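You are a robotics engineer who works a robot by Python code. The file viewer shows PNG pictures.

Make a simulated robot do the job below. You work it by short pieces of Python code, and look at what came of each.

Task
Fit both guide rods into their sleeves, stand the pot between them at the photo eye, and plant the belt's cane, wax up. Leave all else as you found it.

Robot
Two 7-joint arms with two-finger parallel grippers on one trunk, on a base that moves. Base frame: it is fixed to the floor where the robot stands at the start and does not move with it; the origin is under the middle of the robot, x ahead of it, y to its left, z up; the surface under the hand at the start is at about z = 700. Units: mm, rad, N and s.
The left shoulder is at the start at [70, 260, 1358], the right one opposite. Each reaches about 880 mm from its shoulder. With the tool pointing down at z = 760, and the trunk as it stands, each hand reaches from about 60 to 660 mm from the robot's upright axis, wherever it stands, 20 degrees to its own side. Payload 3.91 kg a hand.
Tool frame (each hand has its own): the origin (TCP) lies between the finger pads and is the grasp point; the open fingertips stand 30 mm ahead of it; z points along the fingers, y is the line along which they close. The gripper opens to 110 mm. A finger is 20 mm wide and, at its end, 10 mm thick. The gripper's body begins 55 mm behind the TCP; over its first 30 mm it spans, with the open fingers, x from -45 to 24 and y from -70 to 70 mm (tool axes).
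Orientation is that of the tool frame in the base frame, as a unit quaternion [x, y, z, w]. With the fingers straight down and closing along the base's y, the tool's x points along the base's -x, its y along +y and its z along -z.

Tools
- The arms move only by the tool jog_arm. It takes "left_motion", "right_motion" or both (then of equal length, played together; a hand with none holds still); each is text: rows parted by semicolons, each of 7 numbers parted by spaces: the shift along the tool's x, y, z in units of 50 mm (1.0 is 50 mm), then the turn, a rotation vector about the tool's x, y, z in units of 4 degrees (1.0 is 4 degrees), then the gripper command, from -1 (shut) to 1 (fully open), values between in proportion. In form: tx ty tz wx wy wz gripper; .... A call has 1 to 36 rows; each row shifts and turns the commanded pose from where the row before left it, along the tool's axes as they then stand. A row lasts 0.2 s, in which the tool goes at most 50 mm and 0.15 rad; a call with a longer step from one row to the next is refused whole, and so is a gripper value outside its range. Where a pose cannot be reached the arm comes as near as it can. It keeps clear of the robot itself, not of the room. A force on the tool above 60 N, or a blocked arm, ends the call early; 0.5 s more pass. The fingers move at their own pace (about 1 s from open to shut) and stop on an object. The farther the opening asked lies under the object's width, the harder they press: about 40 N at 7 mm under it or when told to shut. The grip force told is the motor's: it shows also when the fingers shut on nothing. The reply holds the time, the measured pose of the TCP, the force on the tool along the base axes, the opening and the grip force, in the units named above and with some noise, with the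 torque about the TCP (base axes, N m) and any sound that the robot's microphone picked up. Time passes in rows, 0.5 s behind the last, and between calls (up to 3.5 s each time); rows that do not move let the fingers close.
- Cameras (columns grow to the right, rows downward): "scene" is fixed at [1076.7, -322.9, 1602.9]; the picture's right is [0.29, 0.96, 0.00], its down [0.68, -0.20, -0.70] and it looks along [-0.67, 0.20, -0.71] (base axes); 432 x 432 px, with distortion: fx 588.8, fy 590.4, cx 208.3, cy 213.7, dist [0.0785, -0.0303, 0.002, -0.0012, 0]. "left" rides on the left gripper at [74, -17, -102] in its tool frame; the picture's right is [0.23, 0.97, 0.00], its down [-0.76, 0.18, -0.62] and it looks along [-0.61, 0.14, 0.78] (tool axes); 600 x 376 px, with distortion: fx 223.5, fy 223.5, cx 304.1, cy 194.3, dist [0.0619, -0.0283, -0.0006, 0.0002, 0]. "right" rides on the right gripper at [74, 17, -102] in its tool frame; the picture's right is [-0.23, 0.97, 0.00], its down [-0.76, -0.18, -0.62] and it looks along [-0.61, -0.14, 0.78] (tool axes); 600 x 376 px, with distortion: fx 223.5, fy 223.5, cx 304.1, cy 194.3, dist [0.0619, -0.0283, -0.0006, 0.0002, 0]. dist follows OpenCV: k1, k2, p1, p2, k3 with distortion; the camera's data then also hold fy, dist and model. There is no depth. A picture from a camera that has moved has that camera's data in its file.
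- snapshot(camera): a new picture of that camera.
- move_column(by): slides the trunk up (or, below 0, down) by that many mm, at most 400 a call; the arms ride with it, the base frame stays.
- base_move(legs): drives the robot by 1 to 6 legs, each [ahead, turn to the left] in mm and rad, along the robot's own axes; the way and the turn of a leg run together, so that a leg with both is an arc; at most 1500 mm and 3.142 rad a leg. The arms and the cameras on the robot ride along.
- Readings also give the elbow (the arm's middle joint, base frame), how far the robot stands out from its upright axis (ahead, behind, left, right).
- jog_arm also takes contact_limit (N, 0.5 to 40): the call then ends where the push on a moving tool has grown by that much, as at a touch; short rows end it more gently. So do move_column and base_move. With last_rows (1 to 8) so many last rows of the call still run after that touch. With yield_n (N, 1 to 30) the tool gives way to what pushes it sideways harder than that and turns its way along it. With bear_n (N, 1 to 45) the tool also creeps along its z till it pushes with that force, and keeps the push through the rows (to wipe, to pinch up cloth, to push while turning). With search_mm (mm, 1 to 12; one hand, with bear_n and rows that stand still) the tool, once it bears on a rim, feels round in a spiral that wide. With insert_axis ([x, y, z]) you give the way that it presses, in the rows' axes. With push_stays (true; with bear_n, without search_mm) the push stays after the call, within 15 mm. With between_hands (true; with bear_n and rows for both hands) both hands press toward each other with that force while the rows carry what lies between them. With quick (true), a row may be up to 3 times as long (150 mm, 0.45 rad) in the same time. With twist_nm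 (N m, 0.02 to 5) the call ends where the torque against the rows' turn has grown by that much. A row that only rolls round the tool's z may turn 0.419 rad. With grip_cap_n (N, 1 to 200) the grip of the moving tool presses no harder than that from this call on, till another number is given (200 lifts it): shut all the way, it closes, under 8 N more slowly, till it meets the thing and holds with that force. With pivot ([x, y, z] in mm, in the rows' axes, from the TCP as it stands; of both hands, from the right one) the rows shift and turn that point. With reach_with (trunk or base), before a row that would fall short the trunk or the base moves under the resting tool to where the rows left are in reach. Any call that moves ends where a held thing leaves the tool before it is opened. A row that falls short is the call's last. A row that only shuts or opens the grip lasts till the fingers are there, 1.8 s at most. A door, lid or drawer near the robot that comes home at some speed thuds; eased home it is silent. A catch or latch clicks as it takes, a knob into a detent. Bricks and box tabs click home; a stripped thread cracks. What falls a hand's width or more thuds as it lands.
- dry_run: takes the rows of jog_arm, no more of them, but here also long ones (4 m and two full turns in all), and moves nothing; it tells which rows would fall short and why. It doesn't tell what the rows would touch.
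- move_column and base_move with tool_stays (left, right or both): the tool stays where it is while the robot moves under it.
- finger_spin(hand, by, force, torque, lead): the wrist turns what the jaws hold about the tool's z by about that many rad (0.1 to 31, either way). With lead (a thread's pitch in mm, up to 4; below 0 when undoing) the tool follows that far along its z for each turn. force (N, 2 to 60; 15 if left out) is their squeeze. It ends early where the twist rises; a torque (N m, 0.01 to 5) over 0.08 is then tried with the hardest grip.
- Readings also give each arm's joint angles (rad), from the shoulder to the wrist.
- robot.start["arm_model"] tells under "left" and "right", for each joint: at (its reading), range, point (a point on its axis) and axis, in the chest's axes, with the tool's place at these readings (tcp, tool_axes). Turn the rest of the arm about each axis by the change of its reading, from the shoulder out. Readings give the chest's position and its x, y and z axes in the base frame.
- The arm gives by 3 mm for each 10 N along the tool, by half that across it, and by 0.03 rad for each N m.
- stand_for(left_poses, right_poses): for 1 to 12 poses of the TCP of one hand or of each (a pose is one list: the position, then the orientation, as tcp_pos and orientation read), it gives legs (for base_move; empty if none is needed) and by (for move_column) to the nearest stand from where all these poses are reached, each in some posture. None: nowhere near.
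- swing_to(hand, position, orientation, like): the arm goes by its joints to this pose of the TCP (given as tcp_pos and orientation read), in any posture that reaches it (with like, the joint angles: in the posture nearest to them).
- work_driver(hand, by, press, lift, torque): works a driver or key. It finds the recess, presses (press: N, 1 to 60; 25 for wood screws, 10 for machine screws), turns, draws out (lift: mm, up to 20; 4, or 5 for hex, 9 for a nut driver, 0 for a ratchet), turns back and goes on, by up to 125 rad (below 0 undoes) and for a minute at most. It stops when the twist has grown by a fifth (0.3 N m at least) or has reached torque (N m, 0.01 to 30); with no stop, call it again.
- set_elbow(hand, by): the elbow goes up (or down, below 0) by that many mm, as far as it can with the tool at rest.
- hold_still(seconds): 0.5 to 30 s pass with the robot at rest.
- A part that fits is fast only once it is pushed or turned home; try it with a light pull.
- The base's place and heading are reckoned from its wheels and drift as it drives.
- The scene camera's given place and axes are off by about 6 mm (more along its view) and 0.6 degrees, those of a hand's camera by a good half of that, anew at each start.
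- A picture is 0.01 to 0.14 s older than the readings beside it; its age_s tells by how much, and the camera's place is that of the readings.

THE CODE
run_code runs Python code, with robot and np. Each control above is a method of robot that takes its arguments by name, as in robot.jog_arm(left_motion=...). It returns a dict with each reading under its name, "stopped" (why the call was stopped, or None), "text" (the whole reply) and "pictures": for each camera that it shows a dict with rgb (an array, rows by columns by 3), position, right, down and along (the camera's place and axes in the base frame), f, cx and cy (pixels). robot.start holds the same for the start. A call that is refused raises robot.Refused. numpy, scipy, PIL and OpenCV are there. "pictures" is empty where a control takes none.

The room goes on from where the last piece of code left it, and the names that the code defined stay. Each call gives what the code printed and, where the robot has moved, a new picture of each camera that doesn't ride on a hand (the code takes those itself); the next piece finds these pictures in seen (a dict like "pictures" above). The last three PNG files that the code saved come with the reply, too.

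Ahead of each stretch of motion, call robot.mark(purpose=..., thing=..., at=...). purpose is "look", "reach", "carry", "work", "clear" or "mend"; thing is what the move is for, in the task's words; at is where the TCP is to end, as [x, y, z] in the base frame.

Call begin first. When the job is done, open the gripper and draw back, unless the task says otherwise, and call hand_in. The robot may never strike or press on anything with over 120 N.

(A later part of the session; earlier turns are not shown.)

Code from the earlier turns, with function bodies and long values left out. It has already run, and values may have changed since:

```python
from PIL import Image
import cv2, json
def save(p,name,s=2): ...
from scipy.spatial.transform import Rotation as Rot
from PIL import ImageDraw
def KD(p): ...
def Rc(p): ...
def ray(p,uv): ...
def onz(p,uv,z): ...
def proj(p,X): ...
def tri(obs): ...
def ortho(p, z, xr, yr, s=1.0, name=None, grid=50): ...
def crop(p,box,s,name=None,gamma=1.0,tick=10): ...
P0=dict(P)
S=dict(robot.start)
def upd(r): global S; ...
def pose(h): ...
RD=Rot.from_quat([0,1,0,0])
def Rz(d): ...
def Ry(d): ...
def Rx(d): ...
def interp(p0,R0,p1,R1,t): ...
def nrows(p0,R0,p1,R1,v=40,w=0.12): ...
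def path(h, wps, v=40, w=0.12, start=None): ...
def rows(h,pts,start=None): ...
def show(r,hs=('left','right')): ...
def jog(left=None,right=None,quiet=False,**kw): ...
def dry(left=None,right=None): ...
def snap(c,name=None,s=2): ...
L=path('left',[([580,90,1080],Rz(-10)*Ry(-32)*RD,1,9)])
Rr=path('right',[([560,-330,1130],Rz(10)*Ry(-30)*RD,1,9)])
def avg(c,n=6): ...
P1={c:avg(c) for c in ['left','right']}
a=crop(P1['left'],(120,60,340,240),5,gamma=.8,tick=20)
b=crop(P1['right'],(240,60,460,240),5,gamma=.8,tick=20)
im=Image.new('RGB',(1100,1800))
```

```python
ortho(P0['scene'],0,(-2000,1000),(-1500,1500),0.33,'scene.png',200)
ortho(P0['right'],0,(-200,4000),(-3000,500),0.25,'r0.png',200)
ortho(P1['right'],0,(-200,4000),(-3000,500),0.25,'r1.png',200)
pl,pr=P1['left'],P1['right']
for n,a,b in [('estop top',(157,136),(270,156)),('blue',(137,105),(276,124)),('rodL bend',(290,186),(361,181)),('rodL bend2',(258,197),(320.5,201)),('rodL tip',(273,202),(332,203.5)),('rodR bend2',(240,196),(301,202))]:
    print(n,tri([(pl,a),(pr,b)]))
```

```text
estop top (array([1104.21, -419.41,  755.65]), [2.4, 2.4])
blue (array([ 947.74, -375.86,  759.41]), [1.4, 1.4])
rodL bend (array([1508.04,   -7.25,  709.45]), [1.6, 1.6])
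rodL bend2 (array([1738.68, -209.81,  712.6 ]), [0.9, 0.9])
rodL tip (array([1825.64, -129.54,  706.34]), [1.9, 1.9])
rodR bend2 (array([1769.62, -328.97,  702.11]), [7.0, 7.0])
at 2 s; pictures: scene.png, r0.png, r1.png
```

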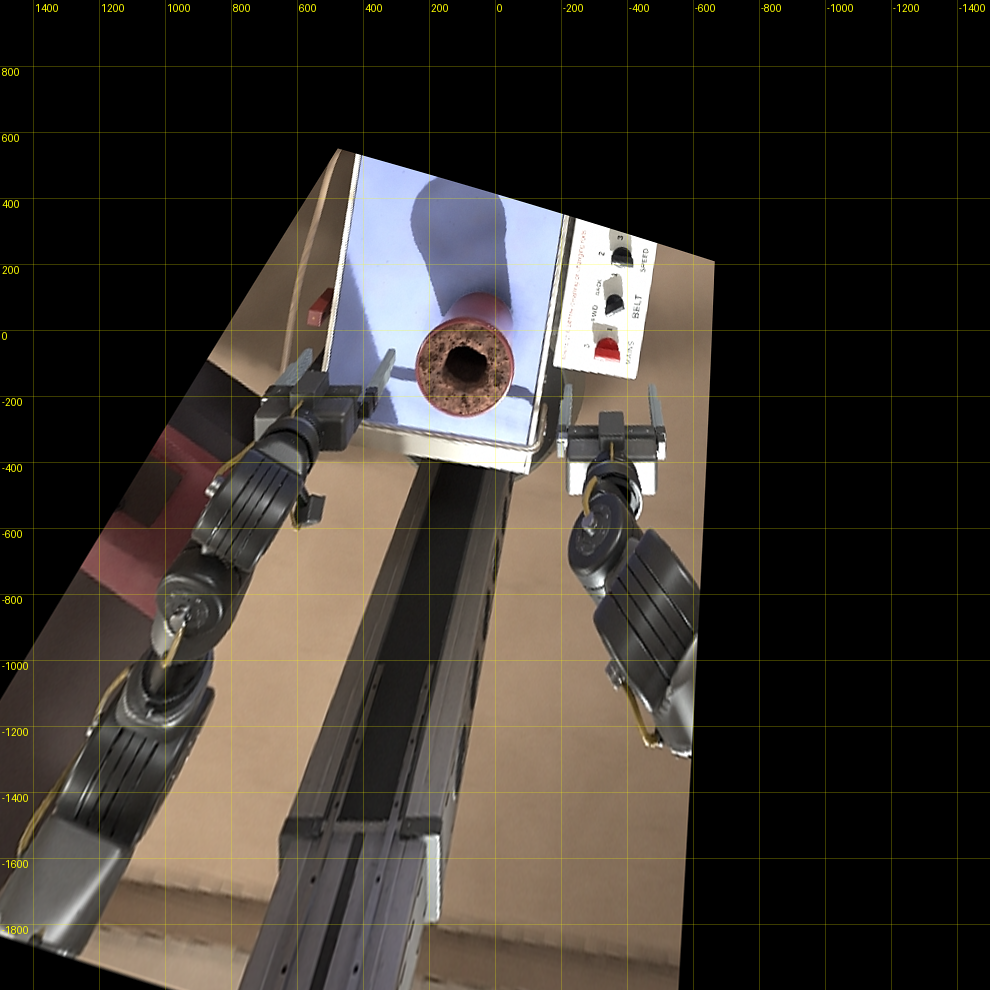

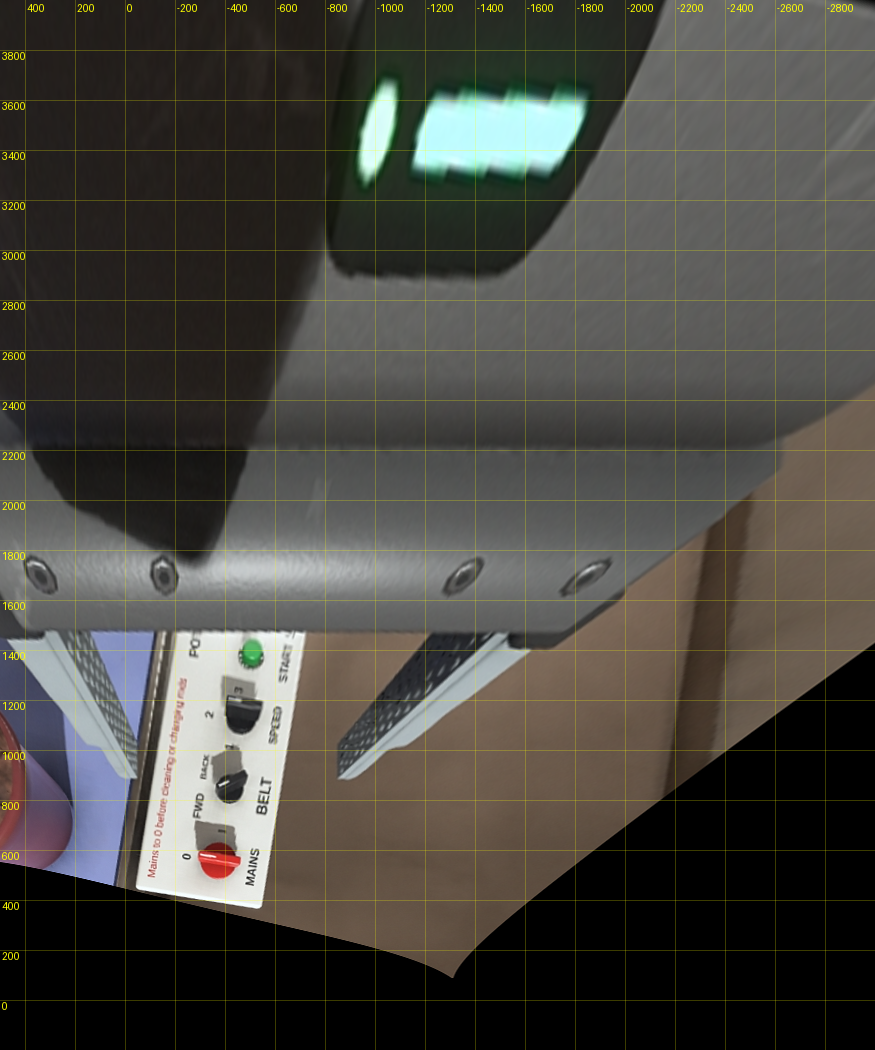

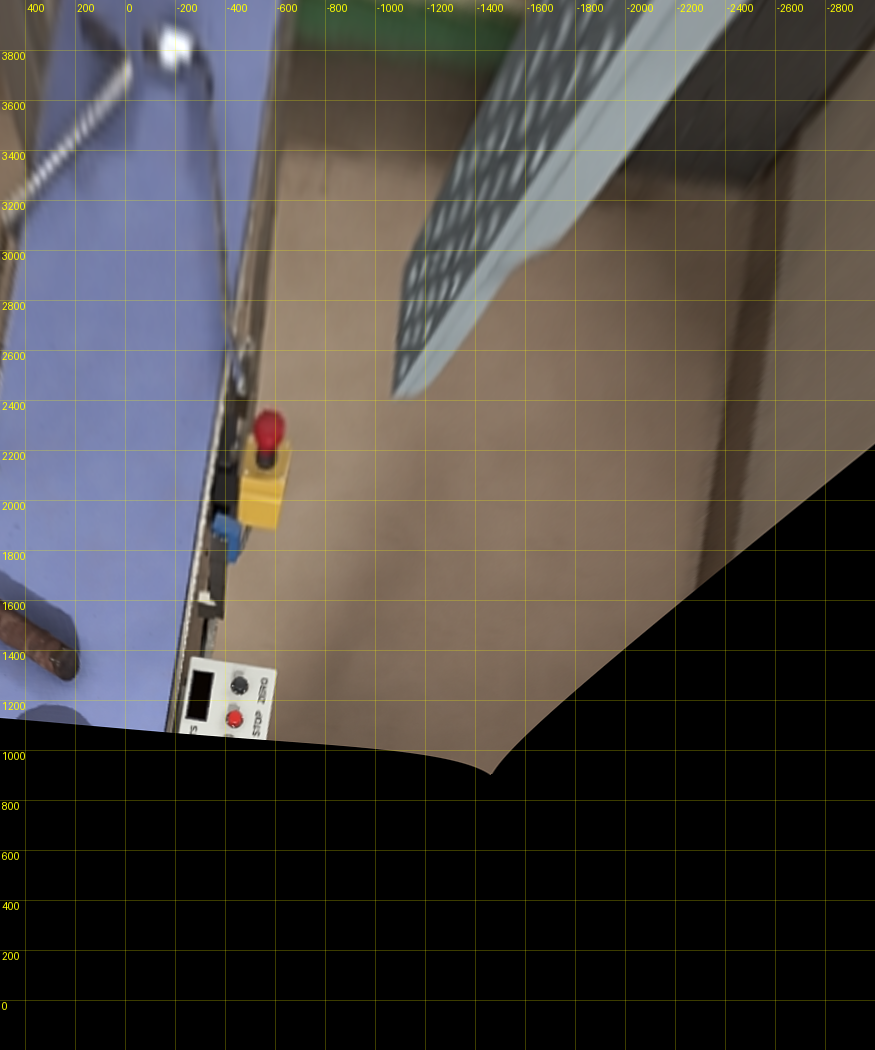

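```python
TH=np.radians(-8.5); O=np.array([272,-15,0.])
def W(u,v,z=0): return O+Rz(np.degrees(TH)).apply([u,v,z])
def B(X): return Rz(-np.degrees(TH)).apply(np.array(X,float)-O)
print(B([0,0,0]),B([1104,-419,755]),B([948,-376,759]),B([1508,-7,709]),B([1738,-210,712]),B([800,-2150,0]))
robot.mark(purpose='reach',thing='guide rods (drive round to the side of the belt)',at=list(W(910,-300,1080)))
r=upd(robot.base_move(legs=[[-60,-1.72]])); show(r)
P2={c:snap(c,c+'.png',1.6) for c in ['left','right']}
```

```text
[-271.23  -25.37    0.  ] [ 882.58 -276.58  755.  ] [ 721.93 -257.12  759.  ] [1221.24  190.6   709.  ] [1478.72   23.83  712.  ] [  837.77 -2033.51     0.  ]
t 7.0 stopped: None
left pos [-27.3, -546.9, 1081.0] q [0.778, 0.565, -0.223, 0.16] F [-0.7, -0.8, 0.2] T [-0.01, 0.02, 0.02] gap 110.0 gf 0.1 elbow [123.3, -253.5, 1034.3] j [0.471, -0.141, -0.279, 1.899, -0.248, -1.847, 0.361]
right pos [-439.9, -466.2, 1129.3] q [0.671, 0.695, -0.182, 0.183] F [-0.2, 0.6, -0.5] T [0.01, 0.01, 0.04] gap 109.9 gf 0.1 elbow [-626.5, -187.9, 1359.6] j [1.574, 0.967, -1.539, 2.025, -1.257, -0.382, 2.388]
base [-38.5, 41.1, -1.716] chest [-34.1, 40.2, 1358.5]
at 7 s; pictures: scene, left.png, right.png
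```

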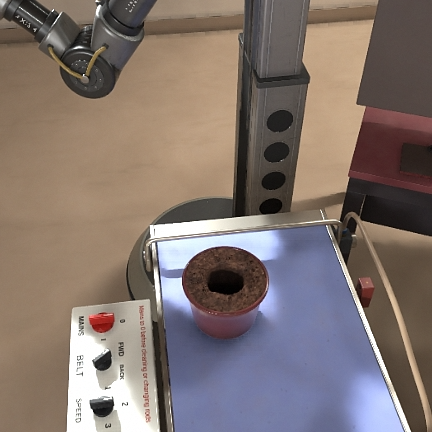

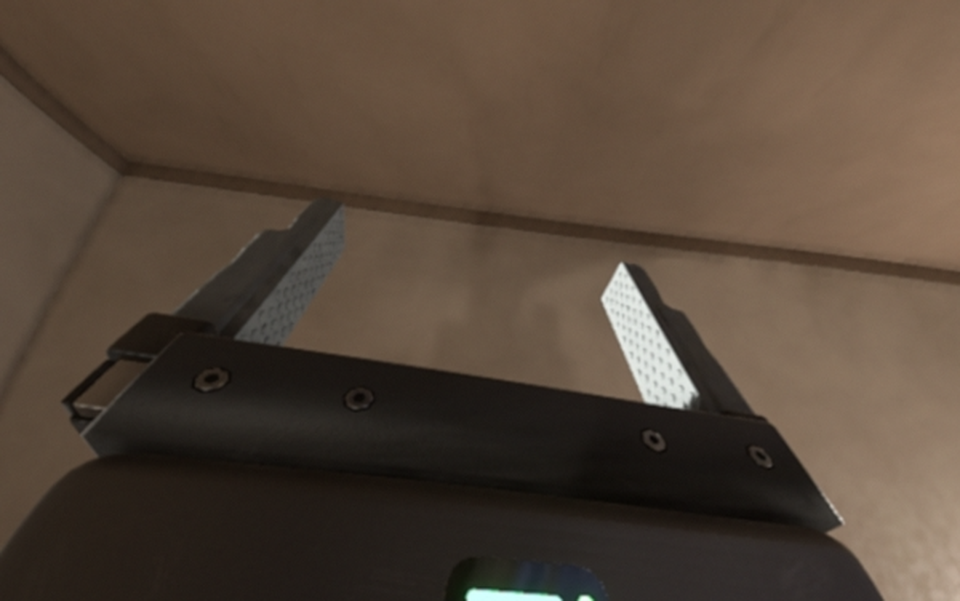

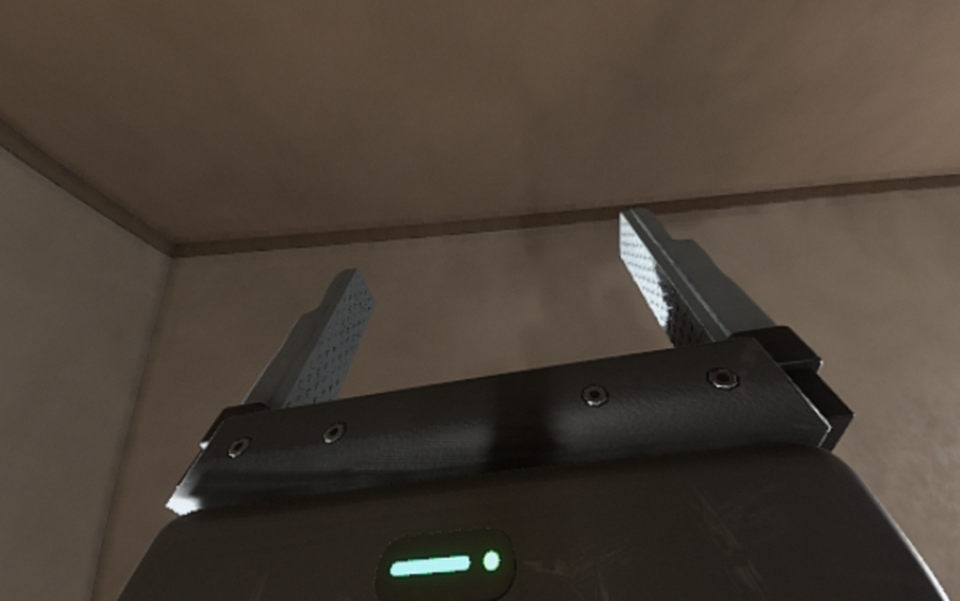

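```python
def simlegs(legs,st=None):
    x,y,h=S['robot x, y, heading'] if st is None else st
    for d,t in legs:
        if abs(t)<1e-6: x+=d*np.cos(h);y+=d*np.sin(h)
        else:
            R=d/t;x+=R*(np.sin(h+t)-np.sin(h));y-=R*(np.cos(h+t)-np.cos(h));h+=t
        print(B([x,y,0])[:2],round(np.degrees(h-TH),1))
    return x,y,h
legs=[[250,0],[794,1.2217],[720,0],[384,1.916]]
simlegs(legs)
r=upd(robot.base_move(legs=legs)); show(r)
P3={c:avg(c) for c in ['left','right']}
for c in P3: save(P3[c],c+'.png',2.4)
```

```text
[-314.59 -240.41] -89.8
[ 114.94 -849.77] -19.8
[  792.28 -1093.92] -19.8
[1060.66 -905.52] 90.0
t 21.4 stopped: None
left pos [1227.4, -509.0, 1080.5] q [-0.546, 0.792, 0.155, 0.226] F [1.0, -0.3, -0.2] T [0.01, 0.01, 0.0] gap 110.0 gf 0.1 elbow [1061.8, -796.5, 1039.8] j [0.471, -0.141, -0.279, 1.897, -0.248, -1.845, 0.36]
right pos [1635.8, -608.2, 1129.0] q [-0.679, 0.687, 0.18, 0.185] F [-0.9, 0.7, -0.9] T [0.0, 0.0, -0.01] gap 109.9 gf 0.0 elbow [1810.7, -893.5, 1360.2] j [1.573, 0.965, -1.536, 2.023, -1.26, -0.384, 2.389]
base [1205.0, -1097.5, 1.384] chest [1207.8, -1095.6, 1357.2]
  > cut short: leg 2, 4
at 21 s; pictures: scene, left.png, right.png
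```

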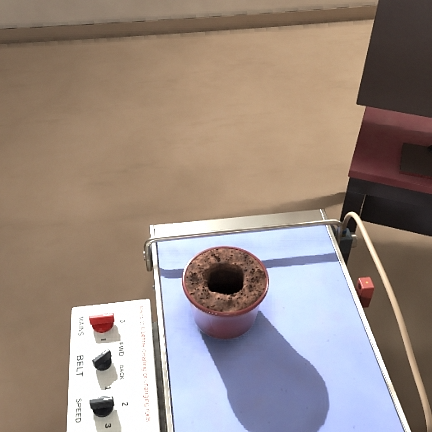

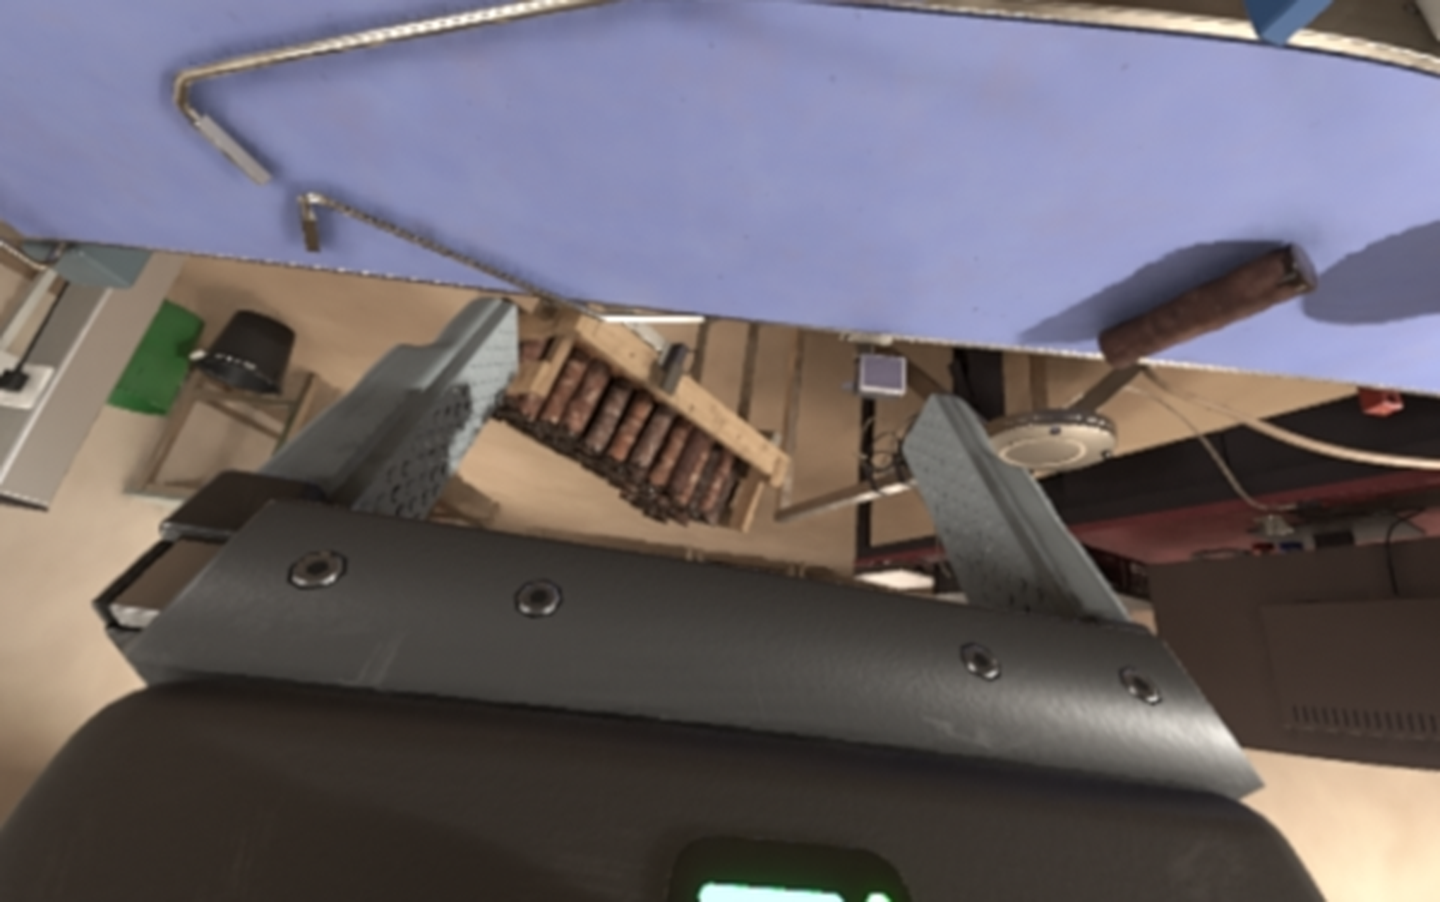

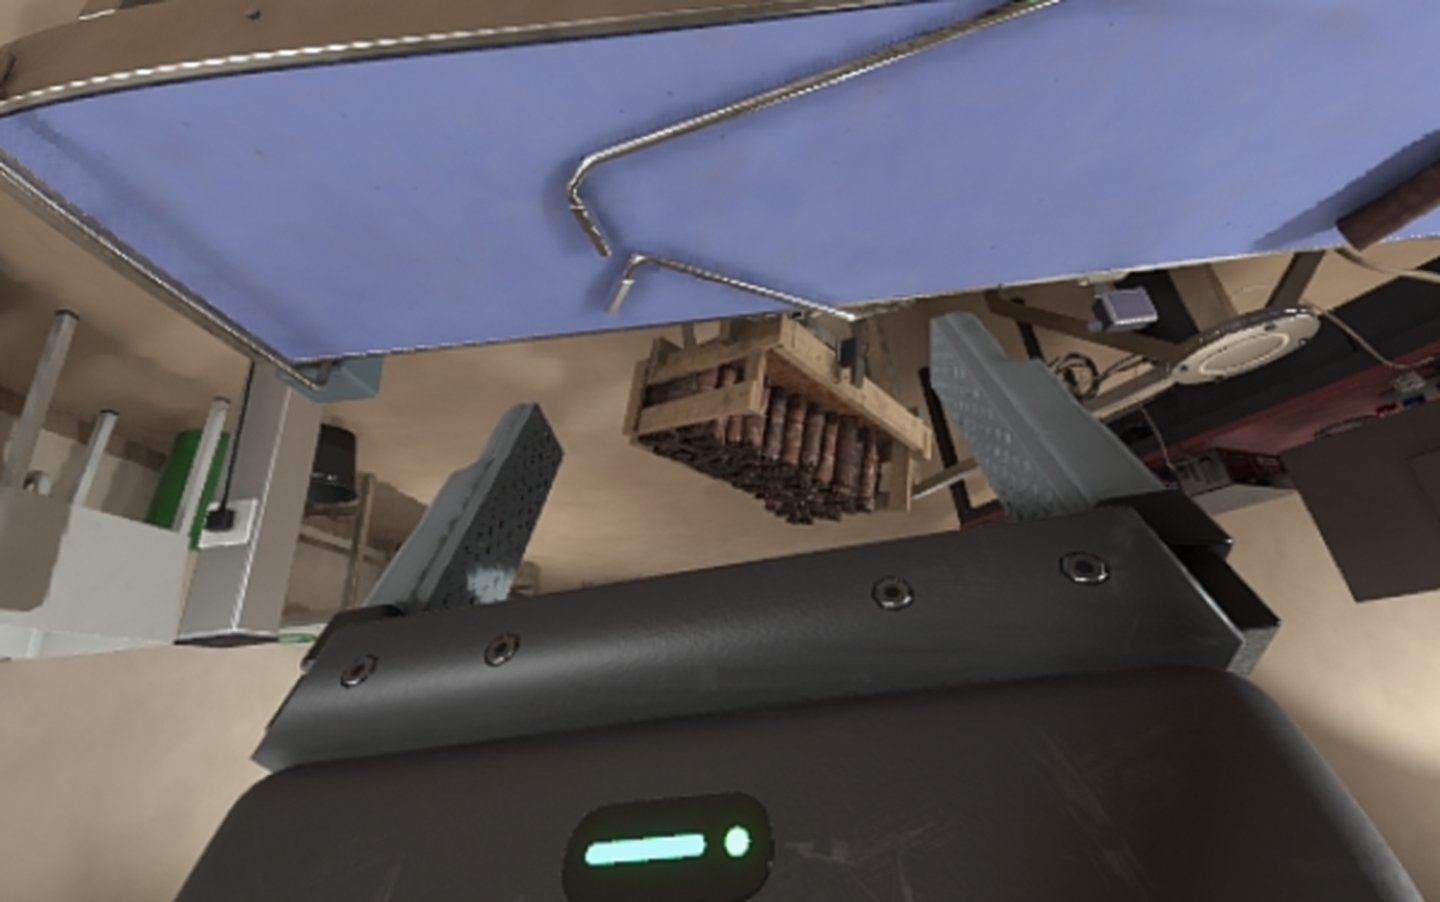

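```python
def orthoB(p,z,ur,vr,s=1.0,name=None,grid=50,gamma=1.0,alpha=50):
    us=ur[0]+(np.arange(int((ur[1]-ur[0])*s))+.5)/s; vs=vr[1]-(np.arange(int((vr[1]-vr[0])*s))+.5)/s
    V,U=np.meshgrid(vs,us,indexing='ij')
    X=O+Rz(np.degrees(TH)).apply(np.stack([U.ravel(),V.ravel(),np.full(U.size,z)],1))
    uv=np.nan_to_num(proj(p,X),nan=-100).astype(np.float32).reshape(U.shape+(2,))
    im=cv2.remap(p['rgb'],uv[...,0],uv[...,1],cv2.INTER_CUBIC)
    im=Image.fromarray((255*(im/255.)**gamma).astype(np.uint8));d=ImageDraw.Draw(im,'RGBA')
    for v in np.arange(np.ceil(vr[0]/grid)*grid,vr[1],grid):
        y=(vr[1]-v)*s;d.line([(0,y),(im.width,y)],fill=(255,255,0,alpha));d.text((2,y),str(int(v)),fill=(255,255,0,255))
    for u in np.arange(np.ceil(ur[0]/grid)*grid,ur[1],grid):
        x=(u-ur[0])*s;d.line([(x,0),(x,im.height)],fill=(255,255,0,alpha));d.text((x+2,2),str(int(u)),fill=(255,255,0,255))
    if name: im.save(name)
    return im
def stack(ims,name,vert=True):
    if vert:
        im=Image.new('RGB',(max(i.width for i in ims),sum(i.height for i in ims)));y=0
        for i in ims: im.paste(i,(0,y));y+=i.height
    else:
        im=Image.new('RGB',(sum(i.width for i in ims),max(i.height for i in ims)));x=0
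        for i in ims: im.paste(i,(x,0));x+=i.width
    im.save(name);return im
stack([orthoB(P3[c],705,(400,1800),(-280,420),1,grid=100) for c in P3],'o.png')
stack([crop(P3['left'],(200,110,400,190),7),crop(P3['right'],(310,95,510,175),7)],'c.png')
```

```text
at 21 s; pictures: o.png, c.png
```

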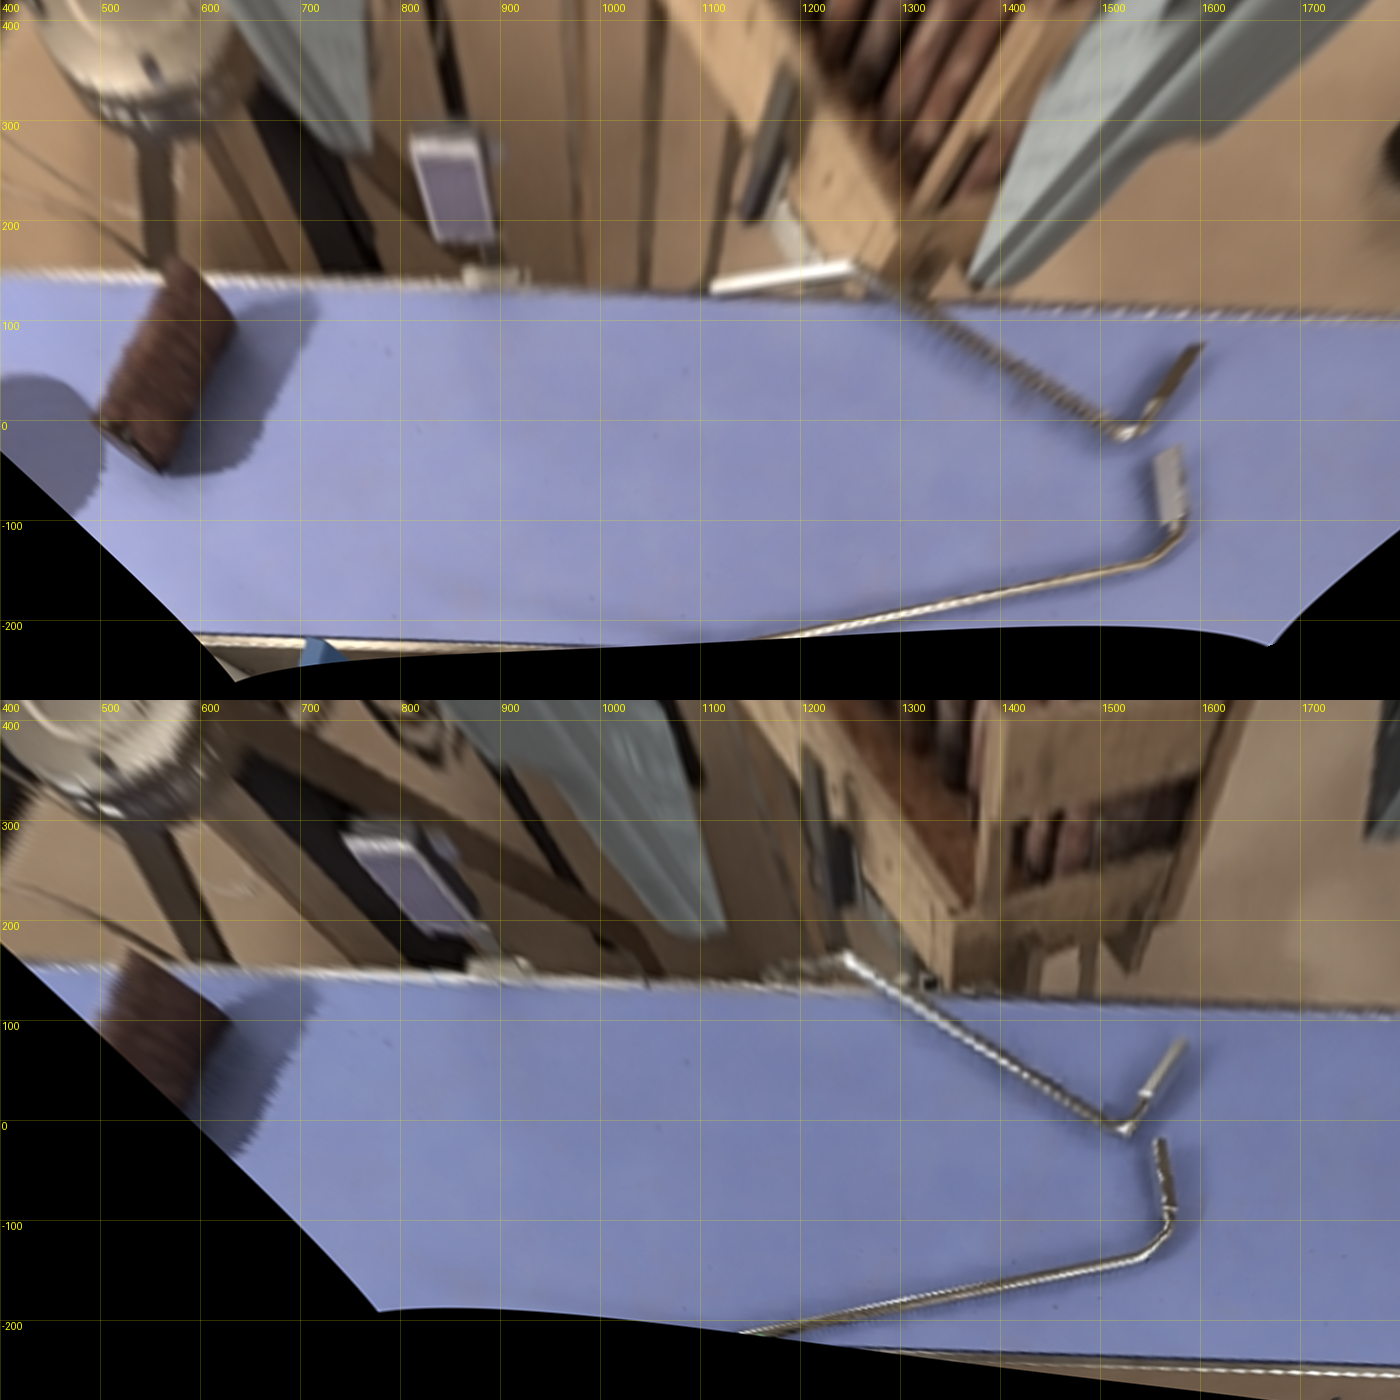

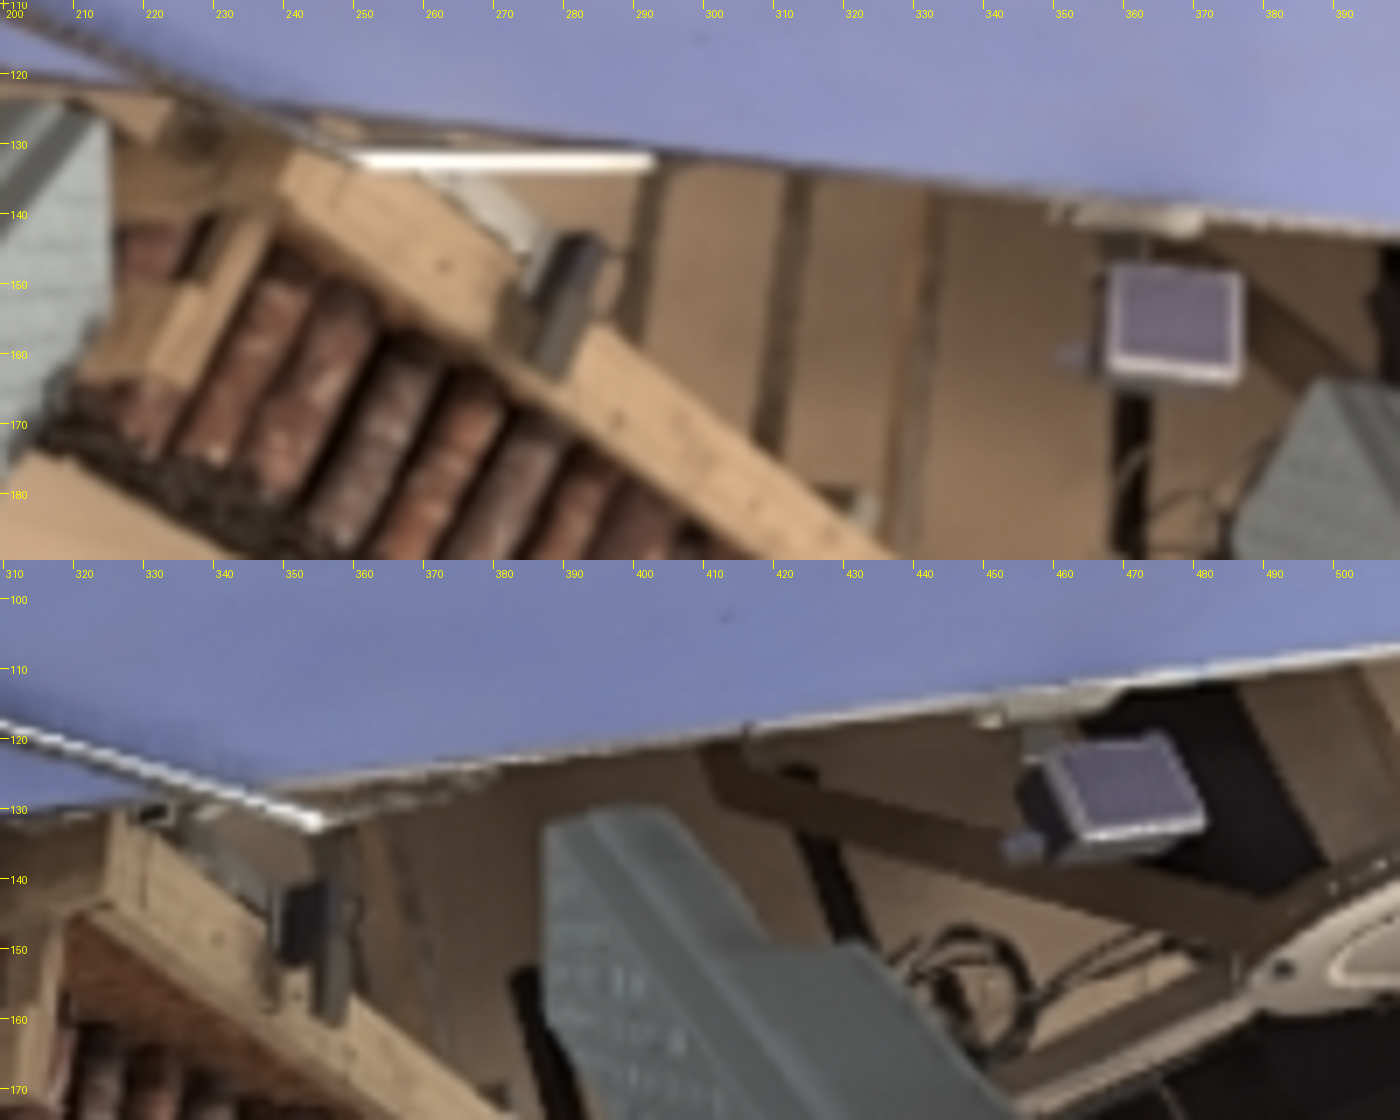

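```python
from scipy.optimize import least_squares
AM=robot.start['arm_model']
def chest(): return np.array(S['chest position'],float), np.array(S['chest axes'],float)
def fk(h,q):
    m=AM[h];R=np.eye(3);t=np.zeros(3);pts=[]
    for i in range(7):
        p=np.array(m['point'][i]);a=np.array(m['axis'][i]);a=a/np.linalg.norm(a)
        pts.append(R@p+t)
        Ri=Rot.from_rotvec(a*(q[i]-m['at'][i])).as_matrix()
        t=t+R@(p-Ri@p);R=R@Ri
    return R@np.array(m['tcp'])+t, R@np.array(m['tool_axes']).T, np.array(pts)
c,A=chest();print(A)
for h in ['left','right']:
    p,R,pts=fk(h,S[h+'_joint angles'])
    print(c+A.T@p,S[h+'_tcp_pos'],c+A.T@pts[3],S[h+'_elbow'],np.linalg.norm(pts[3]-pts[1]),np.linalg.norm(pts[5]-pts[3]))
# belt frame in present odometry
O_old,TH_old=O.copy(),TH
mid=W(1200,-52); TH=TH_old+np.radians(-1.7); O=mid-Rz(np.degrees(TH)).apply([1200,0,0])
print(O,np.degrees(TH),B(c),np.degrees(S['robot x, y, heading'][2]-TH),B(S['left_tcp_pos']),B(S['right_tcp_pos']))
def RB(): return Rz(np.degrees(TH))
def RT(yaw=0,tilt=0): return RB()*Rz(90+yaw)*Ry(-tilt)*RD
for z,t in [(1000,8),(980,8),(960,5)]:
    L=path('left',[(W(1060,-290,z),RT(-12,t),1,6)])
    Rr=path('right',[(W(1400,-300,980),RT(12,3),1,6)])
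    dry(L,Rr)
```

```text
[[ 0.19  0.98  0.  ]
 [-0.98  0.19  0.  ]
 [ 0.   -0.    1.  ]]
[1227.92 -508.97 1079.22] [1227.4, -509.0, 1080.5] [1062.62 -797.07 1038.09] [1061.8, -796.5, 1039.8] 379.66053501440507 309.3379056971639
[1635.95 -608.54 1129.31] [1635.8, -608.2, 1129.0] [1809.69 -894.62 1358.81] [1810.7, -893.5, 1360.2] 379.62675866254625 268.0802841400743
[270.1 -31.3   0. ] -10.200000000000001 [1111.35 -881.43 1357.2 ] 89.49735884610593 [1026.77 -300.63 1080.5 ] [1446.28 -325.94 1129.  ]
every row is in reach
every row is in reach
every row is in reach
at 21 s; pictures: scene
```

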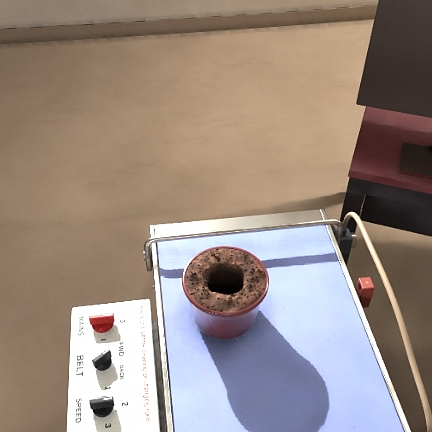

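```python
robot.mark(purpose='reach',thing='guide rods',at=list(W(1400,-300,970)))
L=path('left',[(W(1060,-300,970),RT(-12,6),1,6)])
Rr=path('right',[(W(1400,-300,970),RT(12,3),1,6)])
jog(L,Rr)
P4={c:avg(c) for c in ['left','right']}
for c in P4: save(P4[c],c+'.png',2.4)
stack([orthoB(P4[c],705,(650,1750),(-380,200),1.3,grid=100) for c in P4],'o.png')
```

```text
t 23.0 stopped: None
left pos [1259.8, -515.1, 969.2] q [-0.559, 0.828, 0.028, 0.043] F [-0.7, -0.6, -0.4] T [-0.01, 0.0, 0.01] gap 110.0 gf 0.1 elbow [1093.5, -781.0, 1059.7] j [0.548, -0.227, -0.253, 1.403, -0.206, -1.894, 0.33]
right pos [1595.1, -573.9, 969.9] q [0.717, -0.697, -0.018, -0.018] F [0.1, -0.4, 0.0] T [-0.02, 0.03, 0.0] gap 109.9 gf 0.1 elbow [1709.7, -781.9, 1303.4] j [1.421, 0.553, -1.749, 1.356, -1.251, -0.098, 2.154]
base [1205.0, -1097.5, 1.383] chest [1206.0, -1094.6, 1358.2]
  > left joints allow a turn about the tool's z of: [0.0, -3.665]
  > right joints allow a turn about the tool's z of: [0.873, -5.411]
at 23 s; pictures: scene, left.png, right.png, o.png
```

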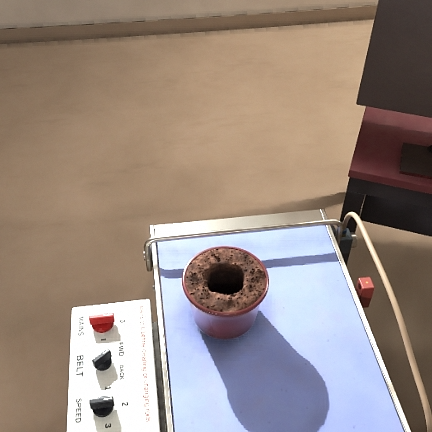

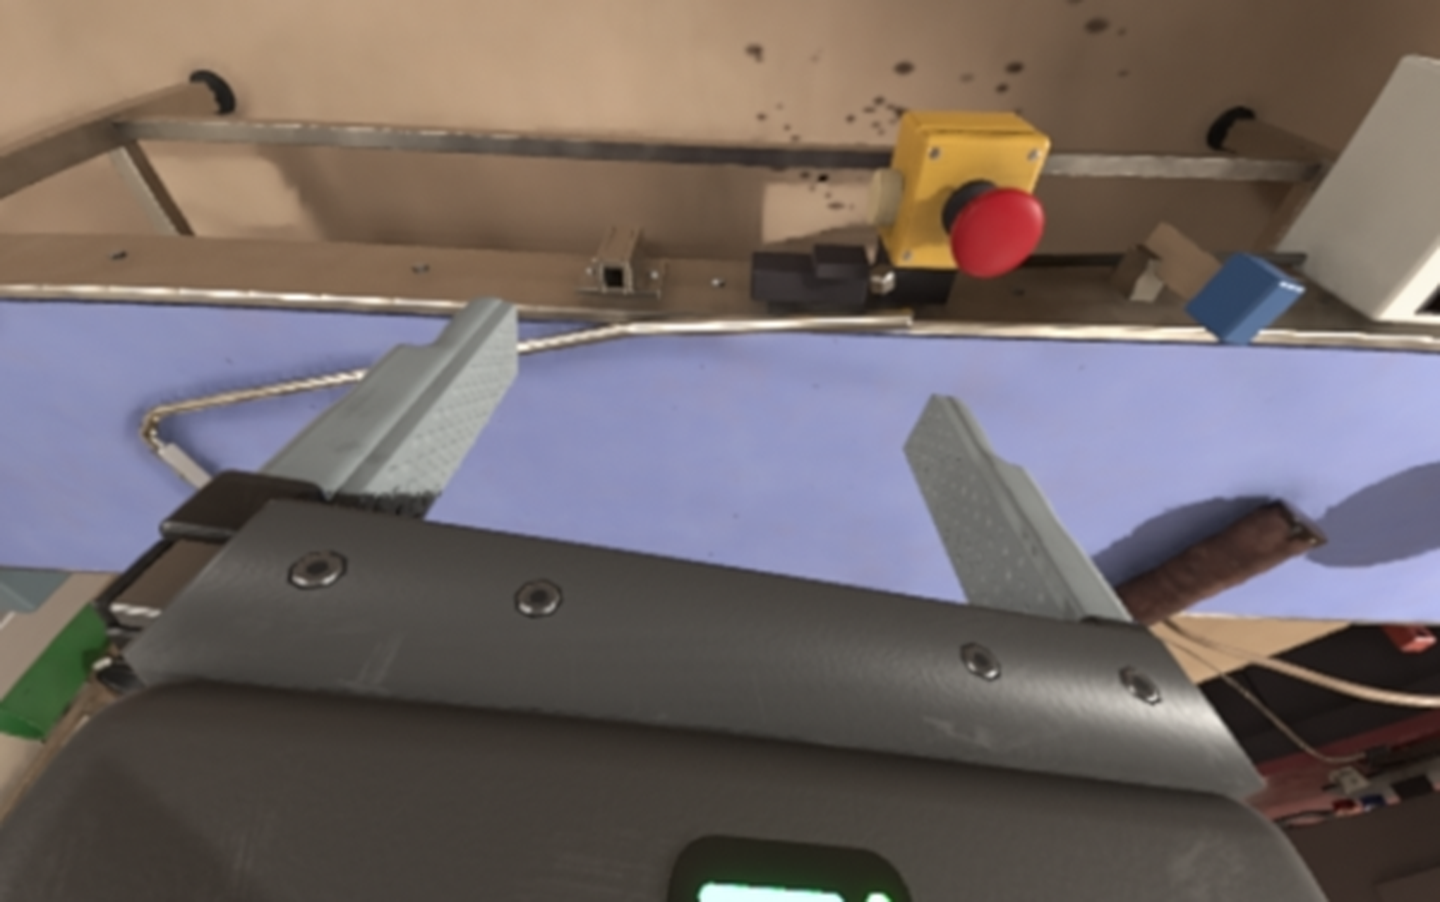

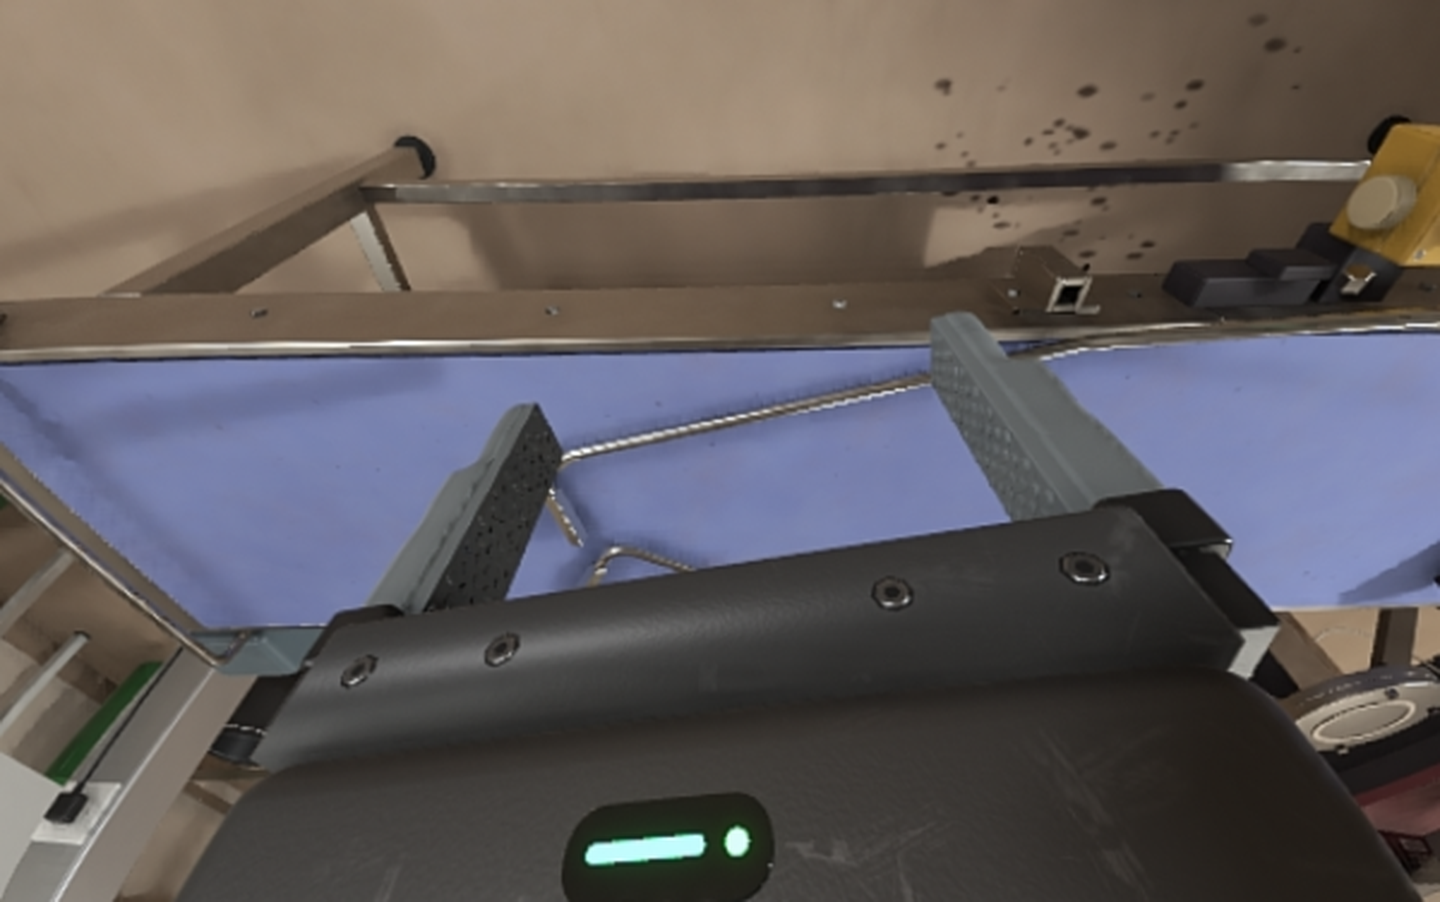

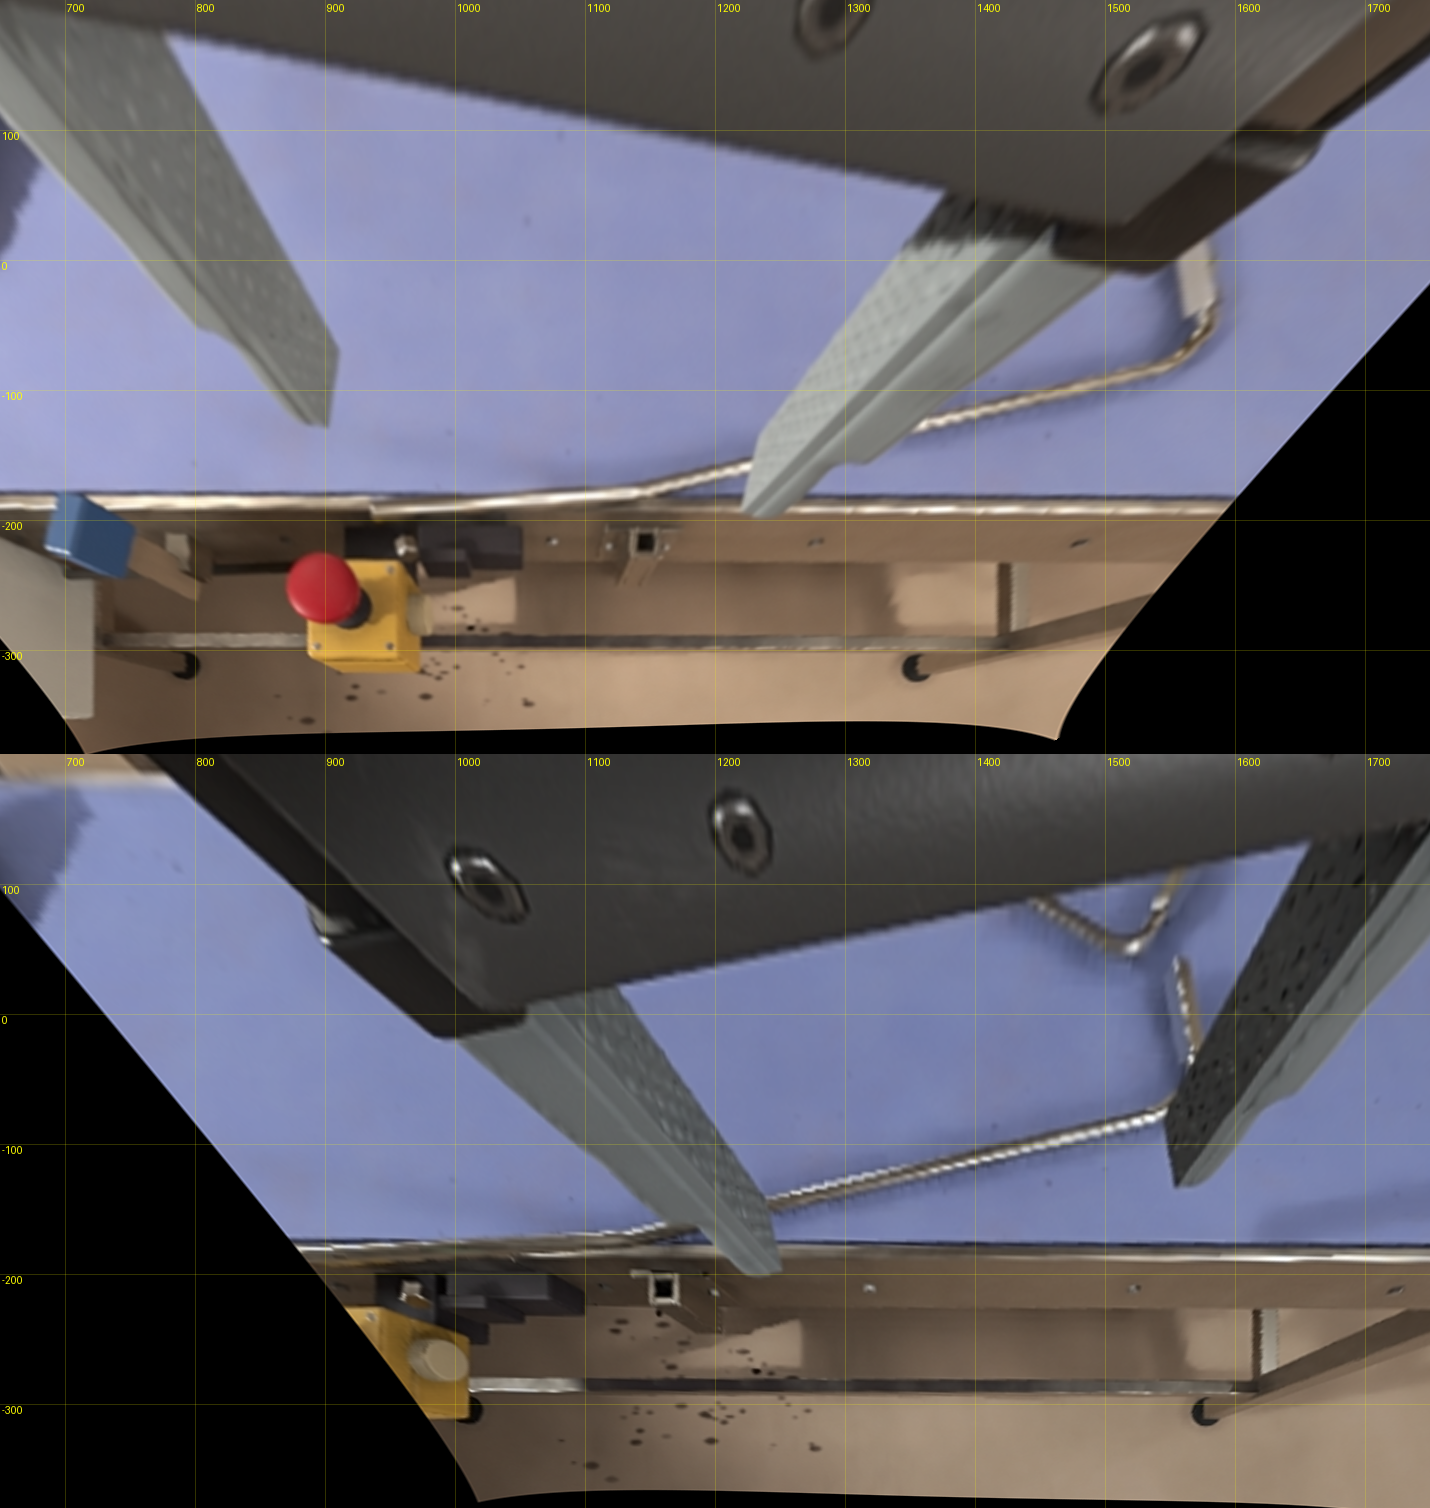

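```python
stack([crop(P4['left'],(210,80,410,160),7),crop(P4['right'],(400,90,600,170),7)],'c.png')
a=stack([crop(P3['left'],(60,20,150,110),8),crop(P3['right'],(210,50,300,140),8)],'a.png',False)
b=stack([crop(P4['left'],(40,140,130,230),8),crop(P4['right'],(205,170,295,260),8)],'a.png',False)
stack([a,b],'a.png')
def hp(p,ur=(300,2000),vr=(-200,200),s=0.85):
    im=np.array(orthoB(p,700,ur,vr,s,grid=10000,alpha=0)).astype(np.float32).mean(2)
    g=cv2.GaussianBlur(im,(0,0),1.0)/(cv2.GaussianBlur(im,(0,0),10)+1)
    return Image.fromarray(np.clip(128+(g-1)*2500,0,255).astype(np.uint8)).convert('RGB')
stack([hp(p) for p in [P3['left'],P3['right'],P4['left'],P4['right']]],'o.png')
```

```text
at 23 s; pictures: c.png, a.png, o.png
```

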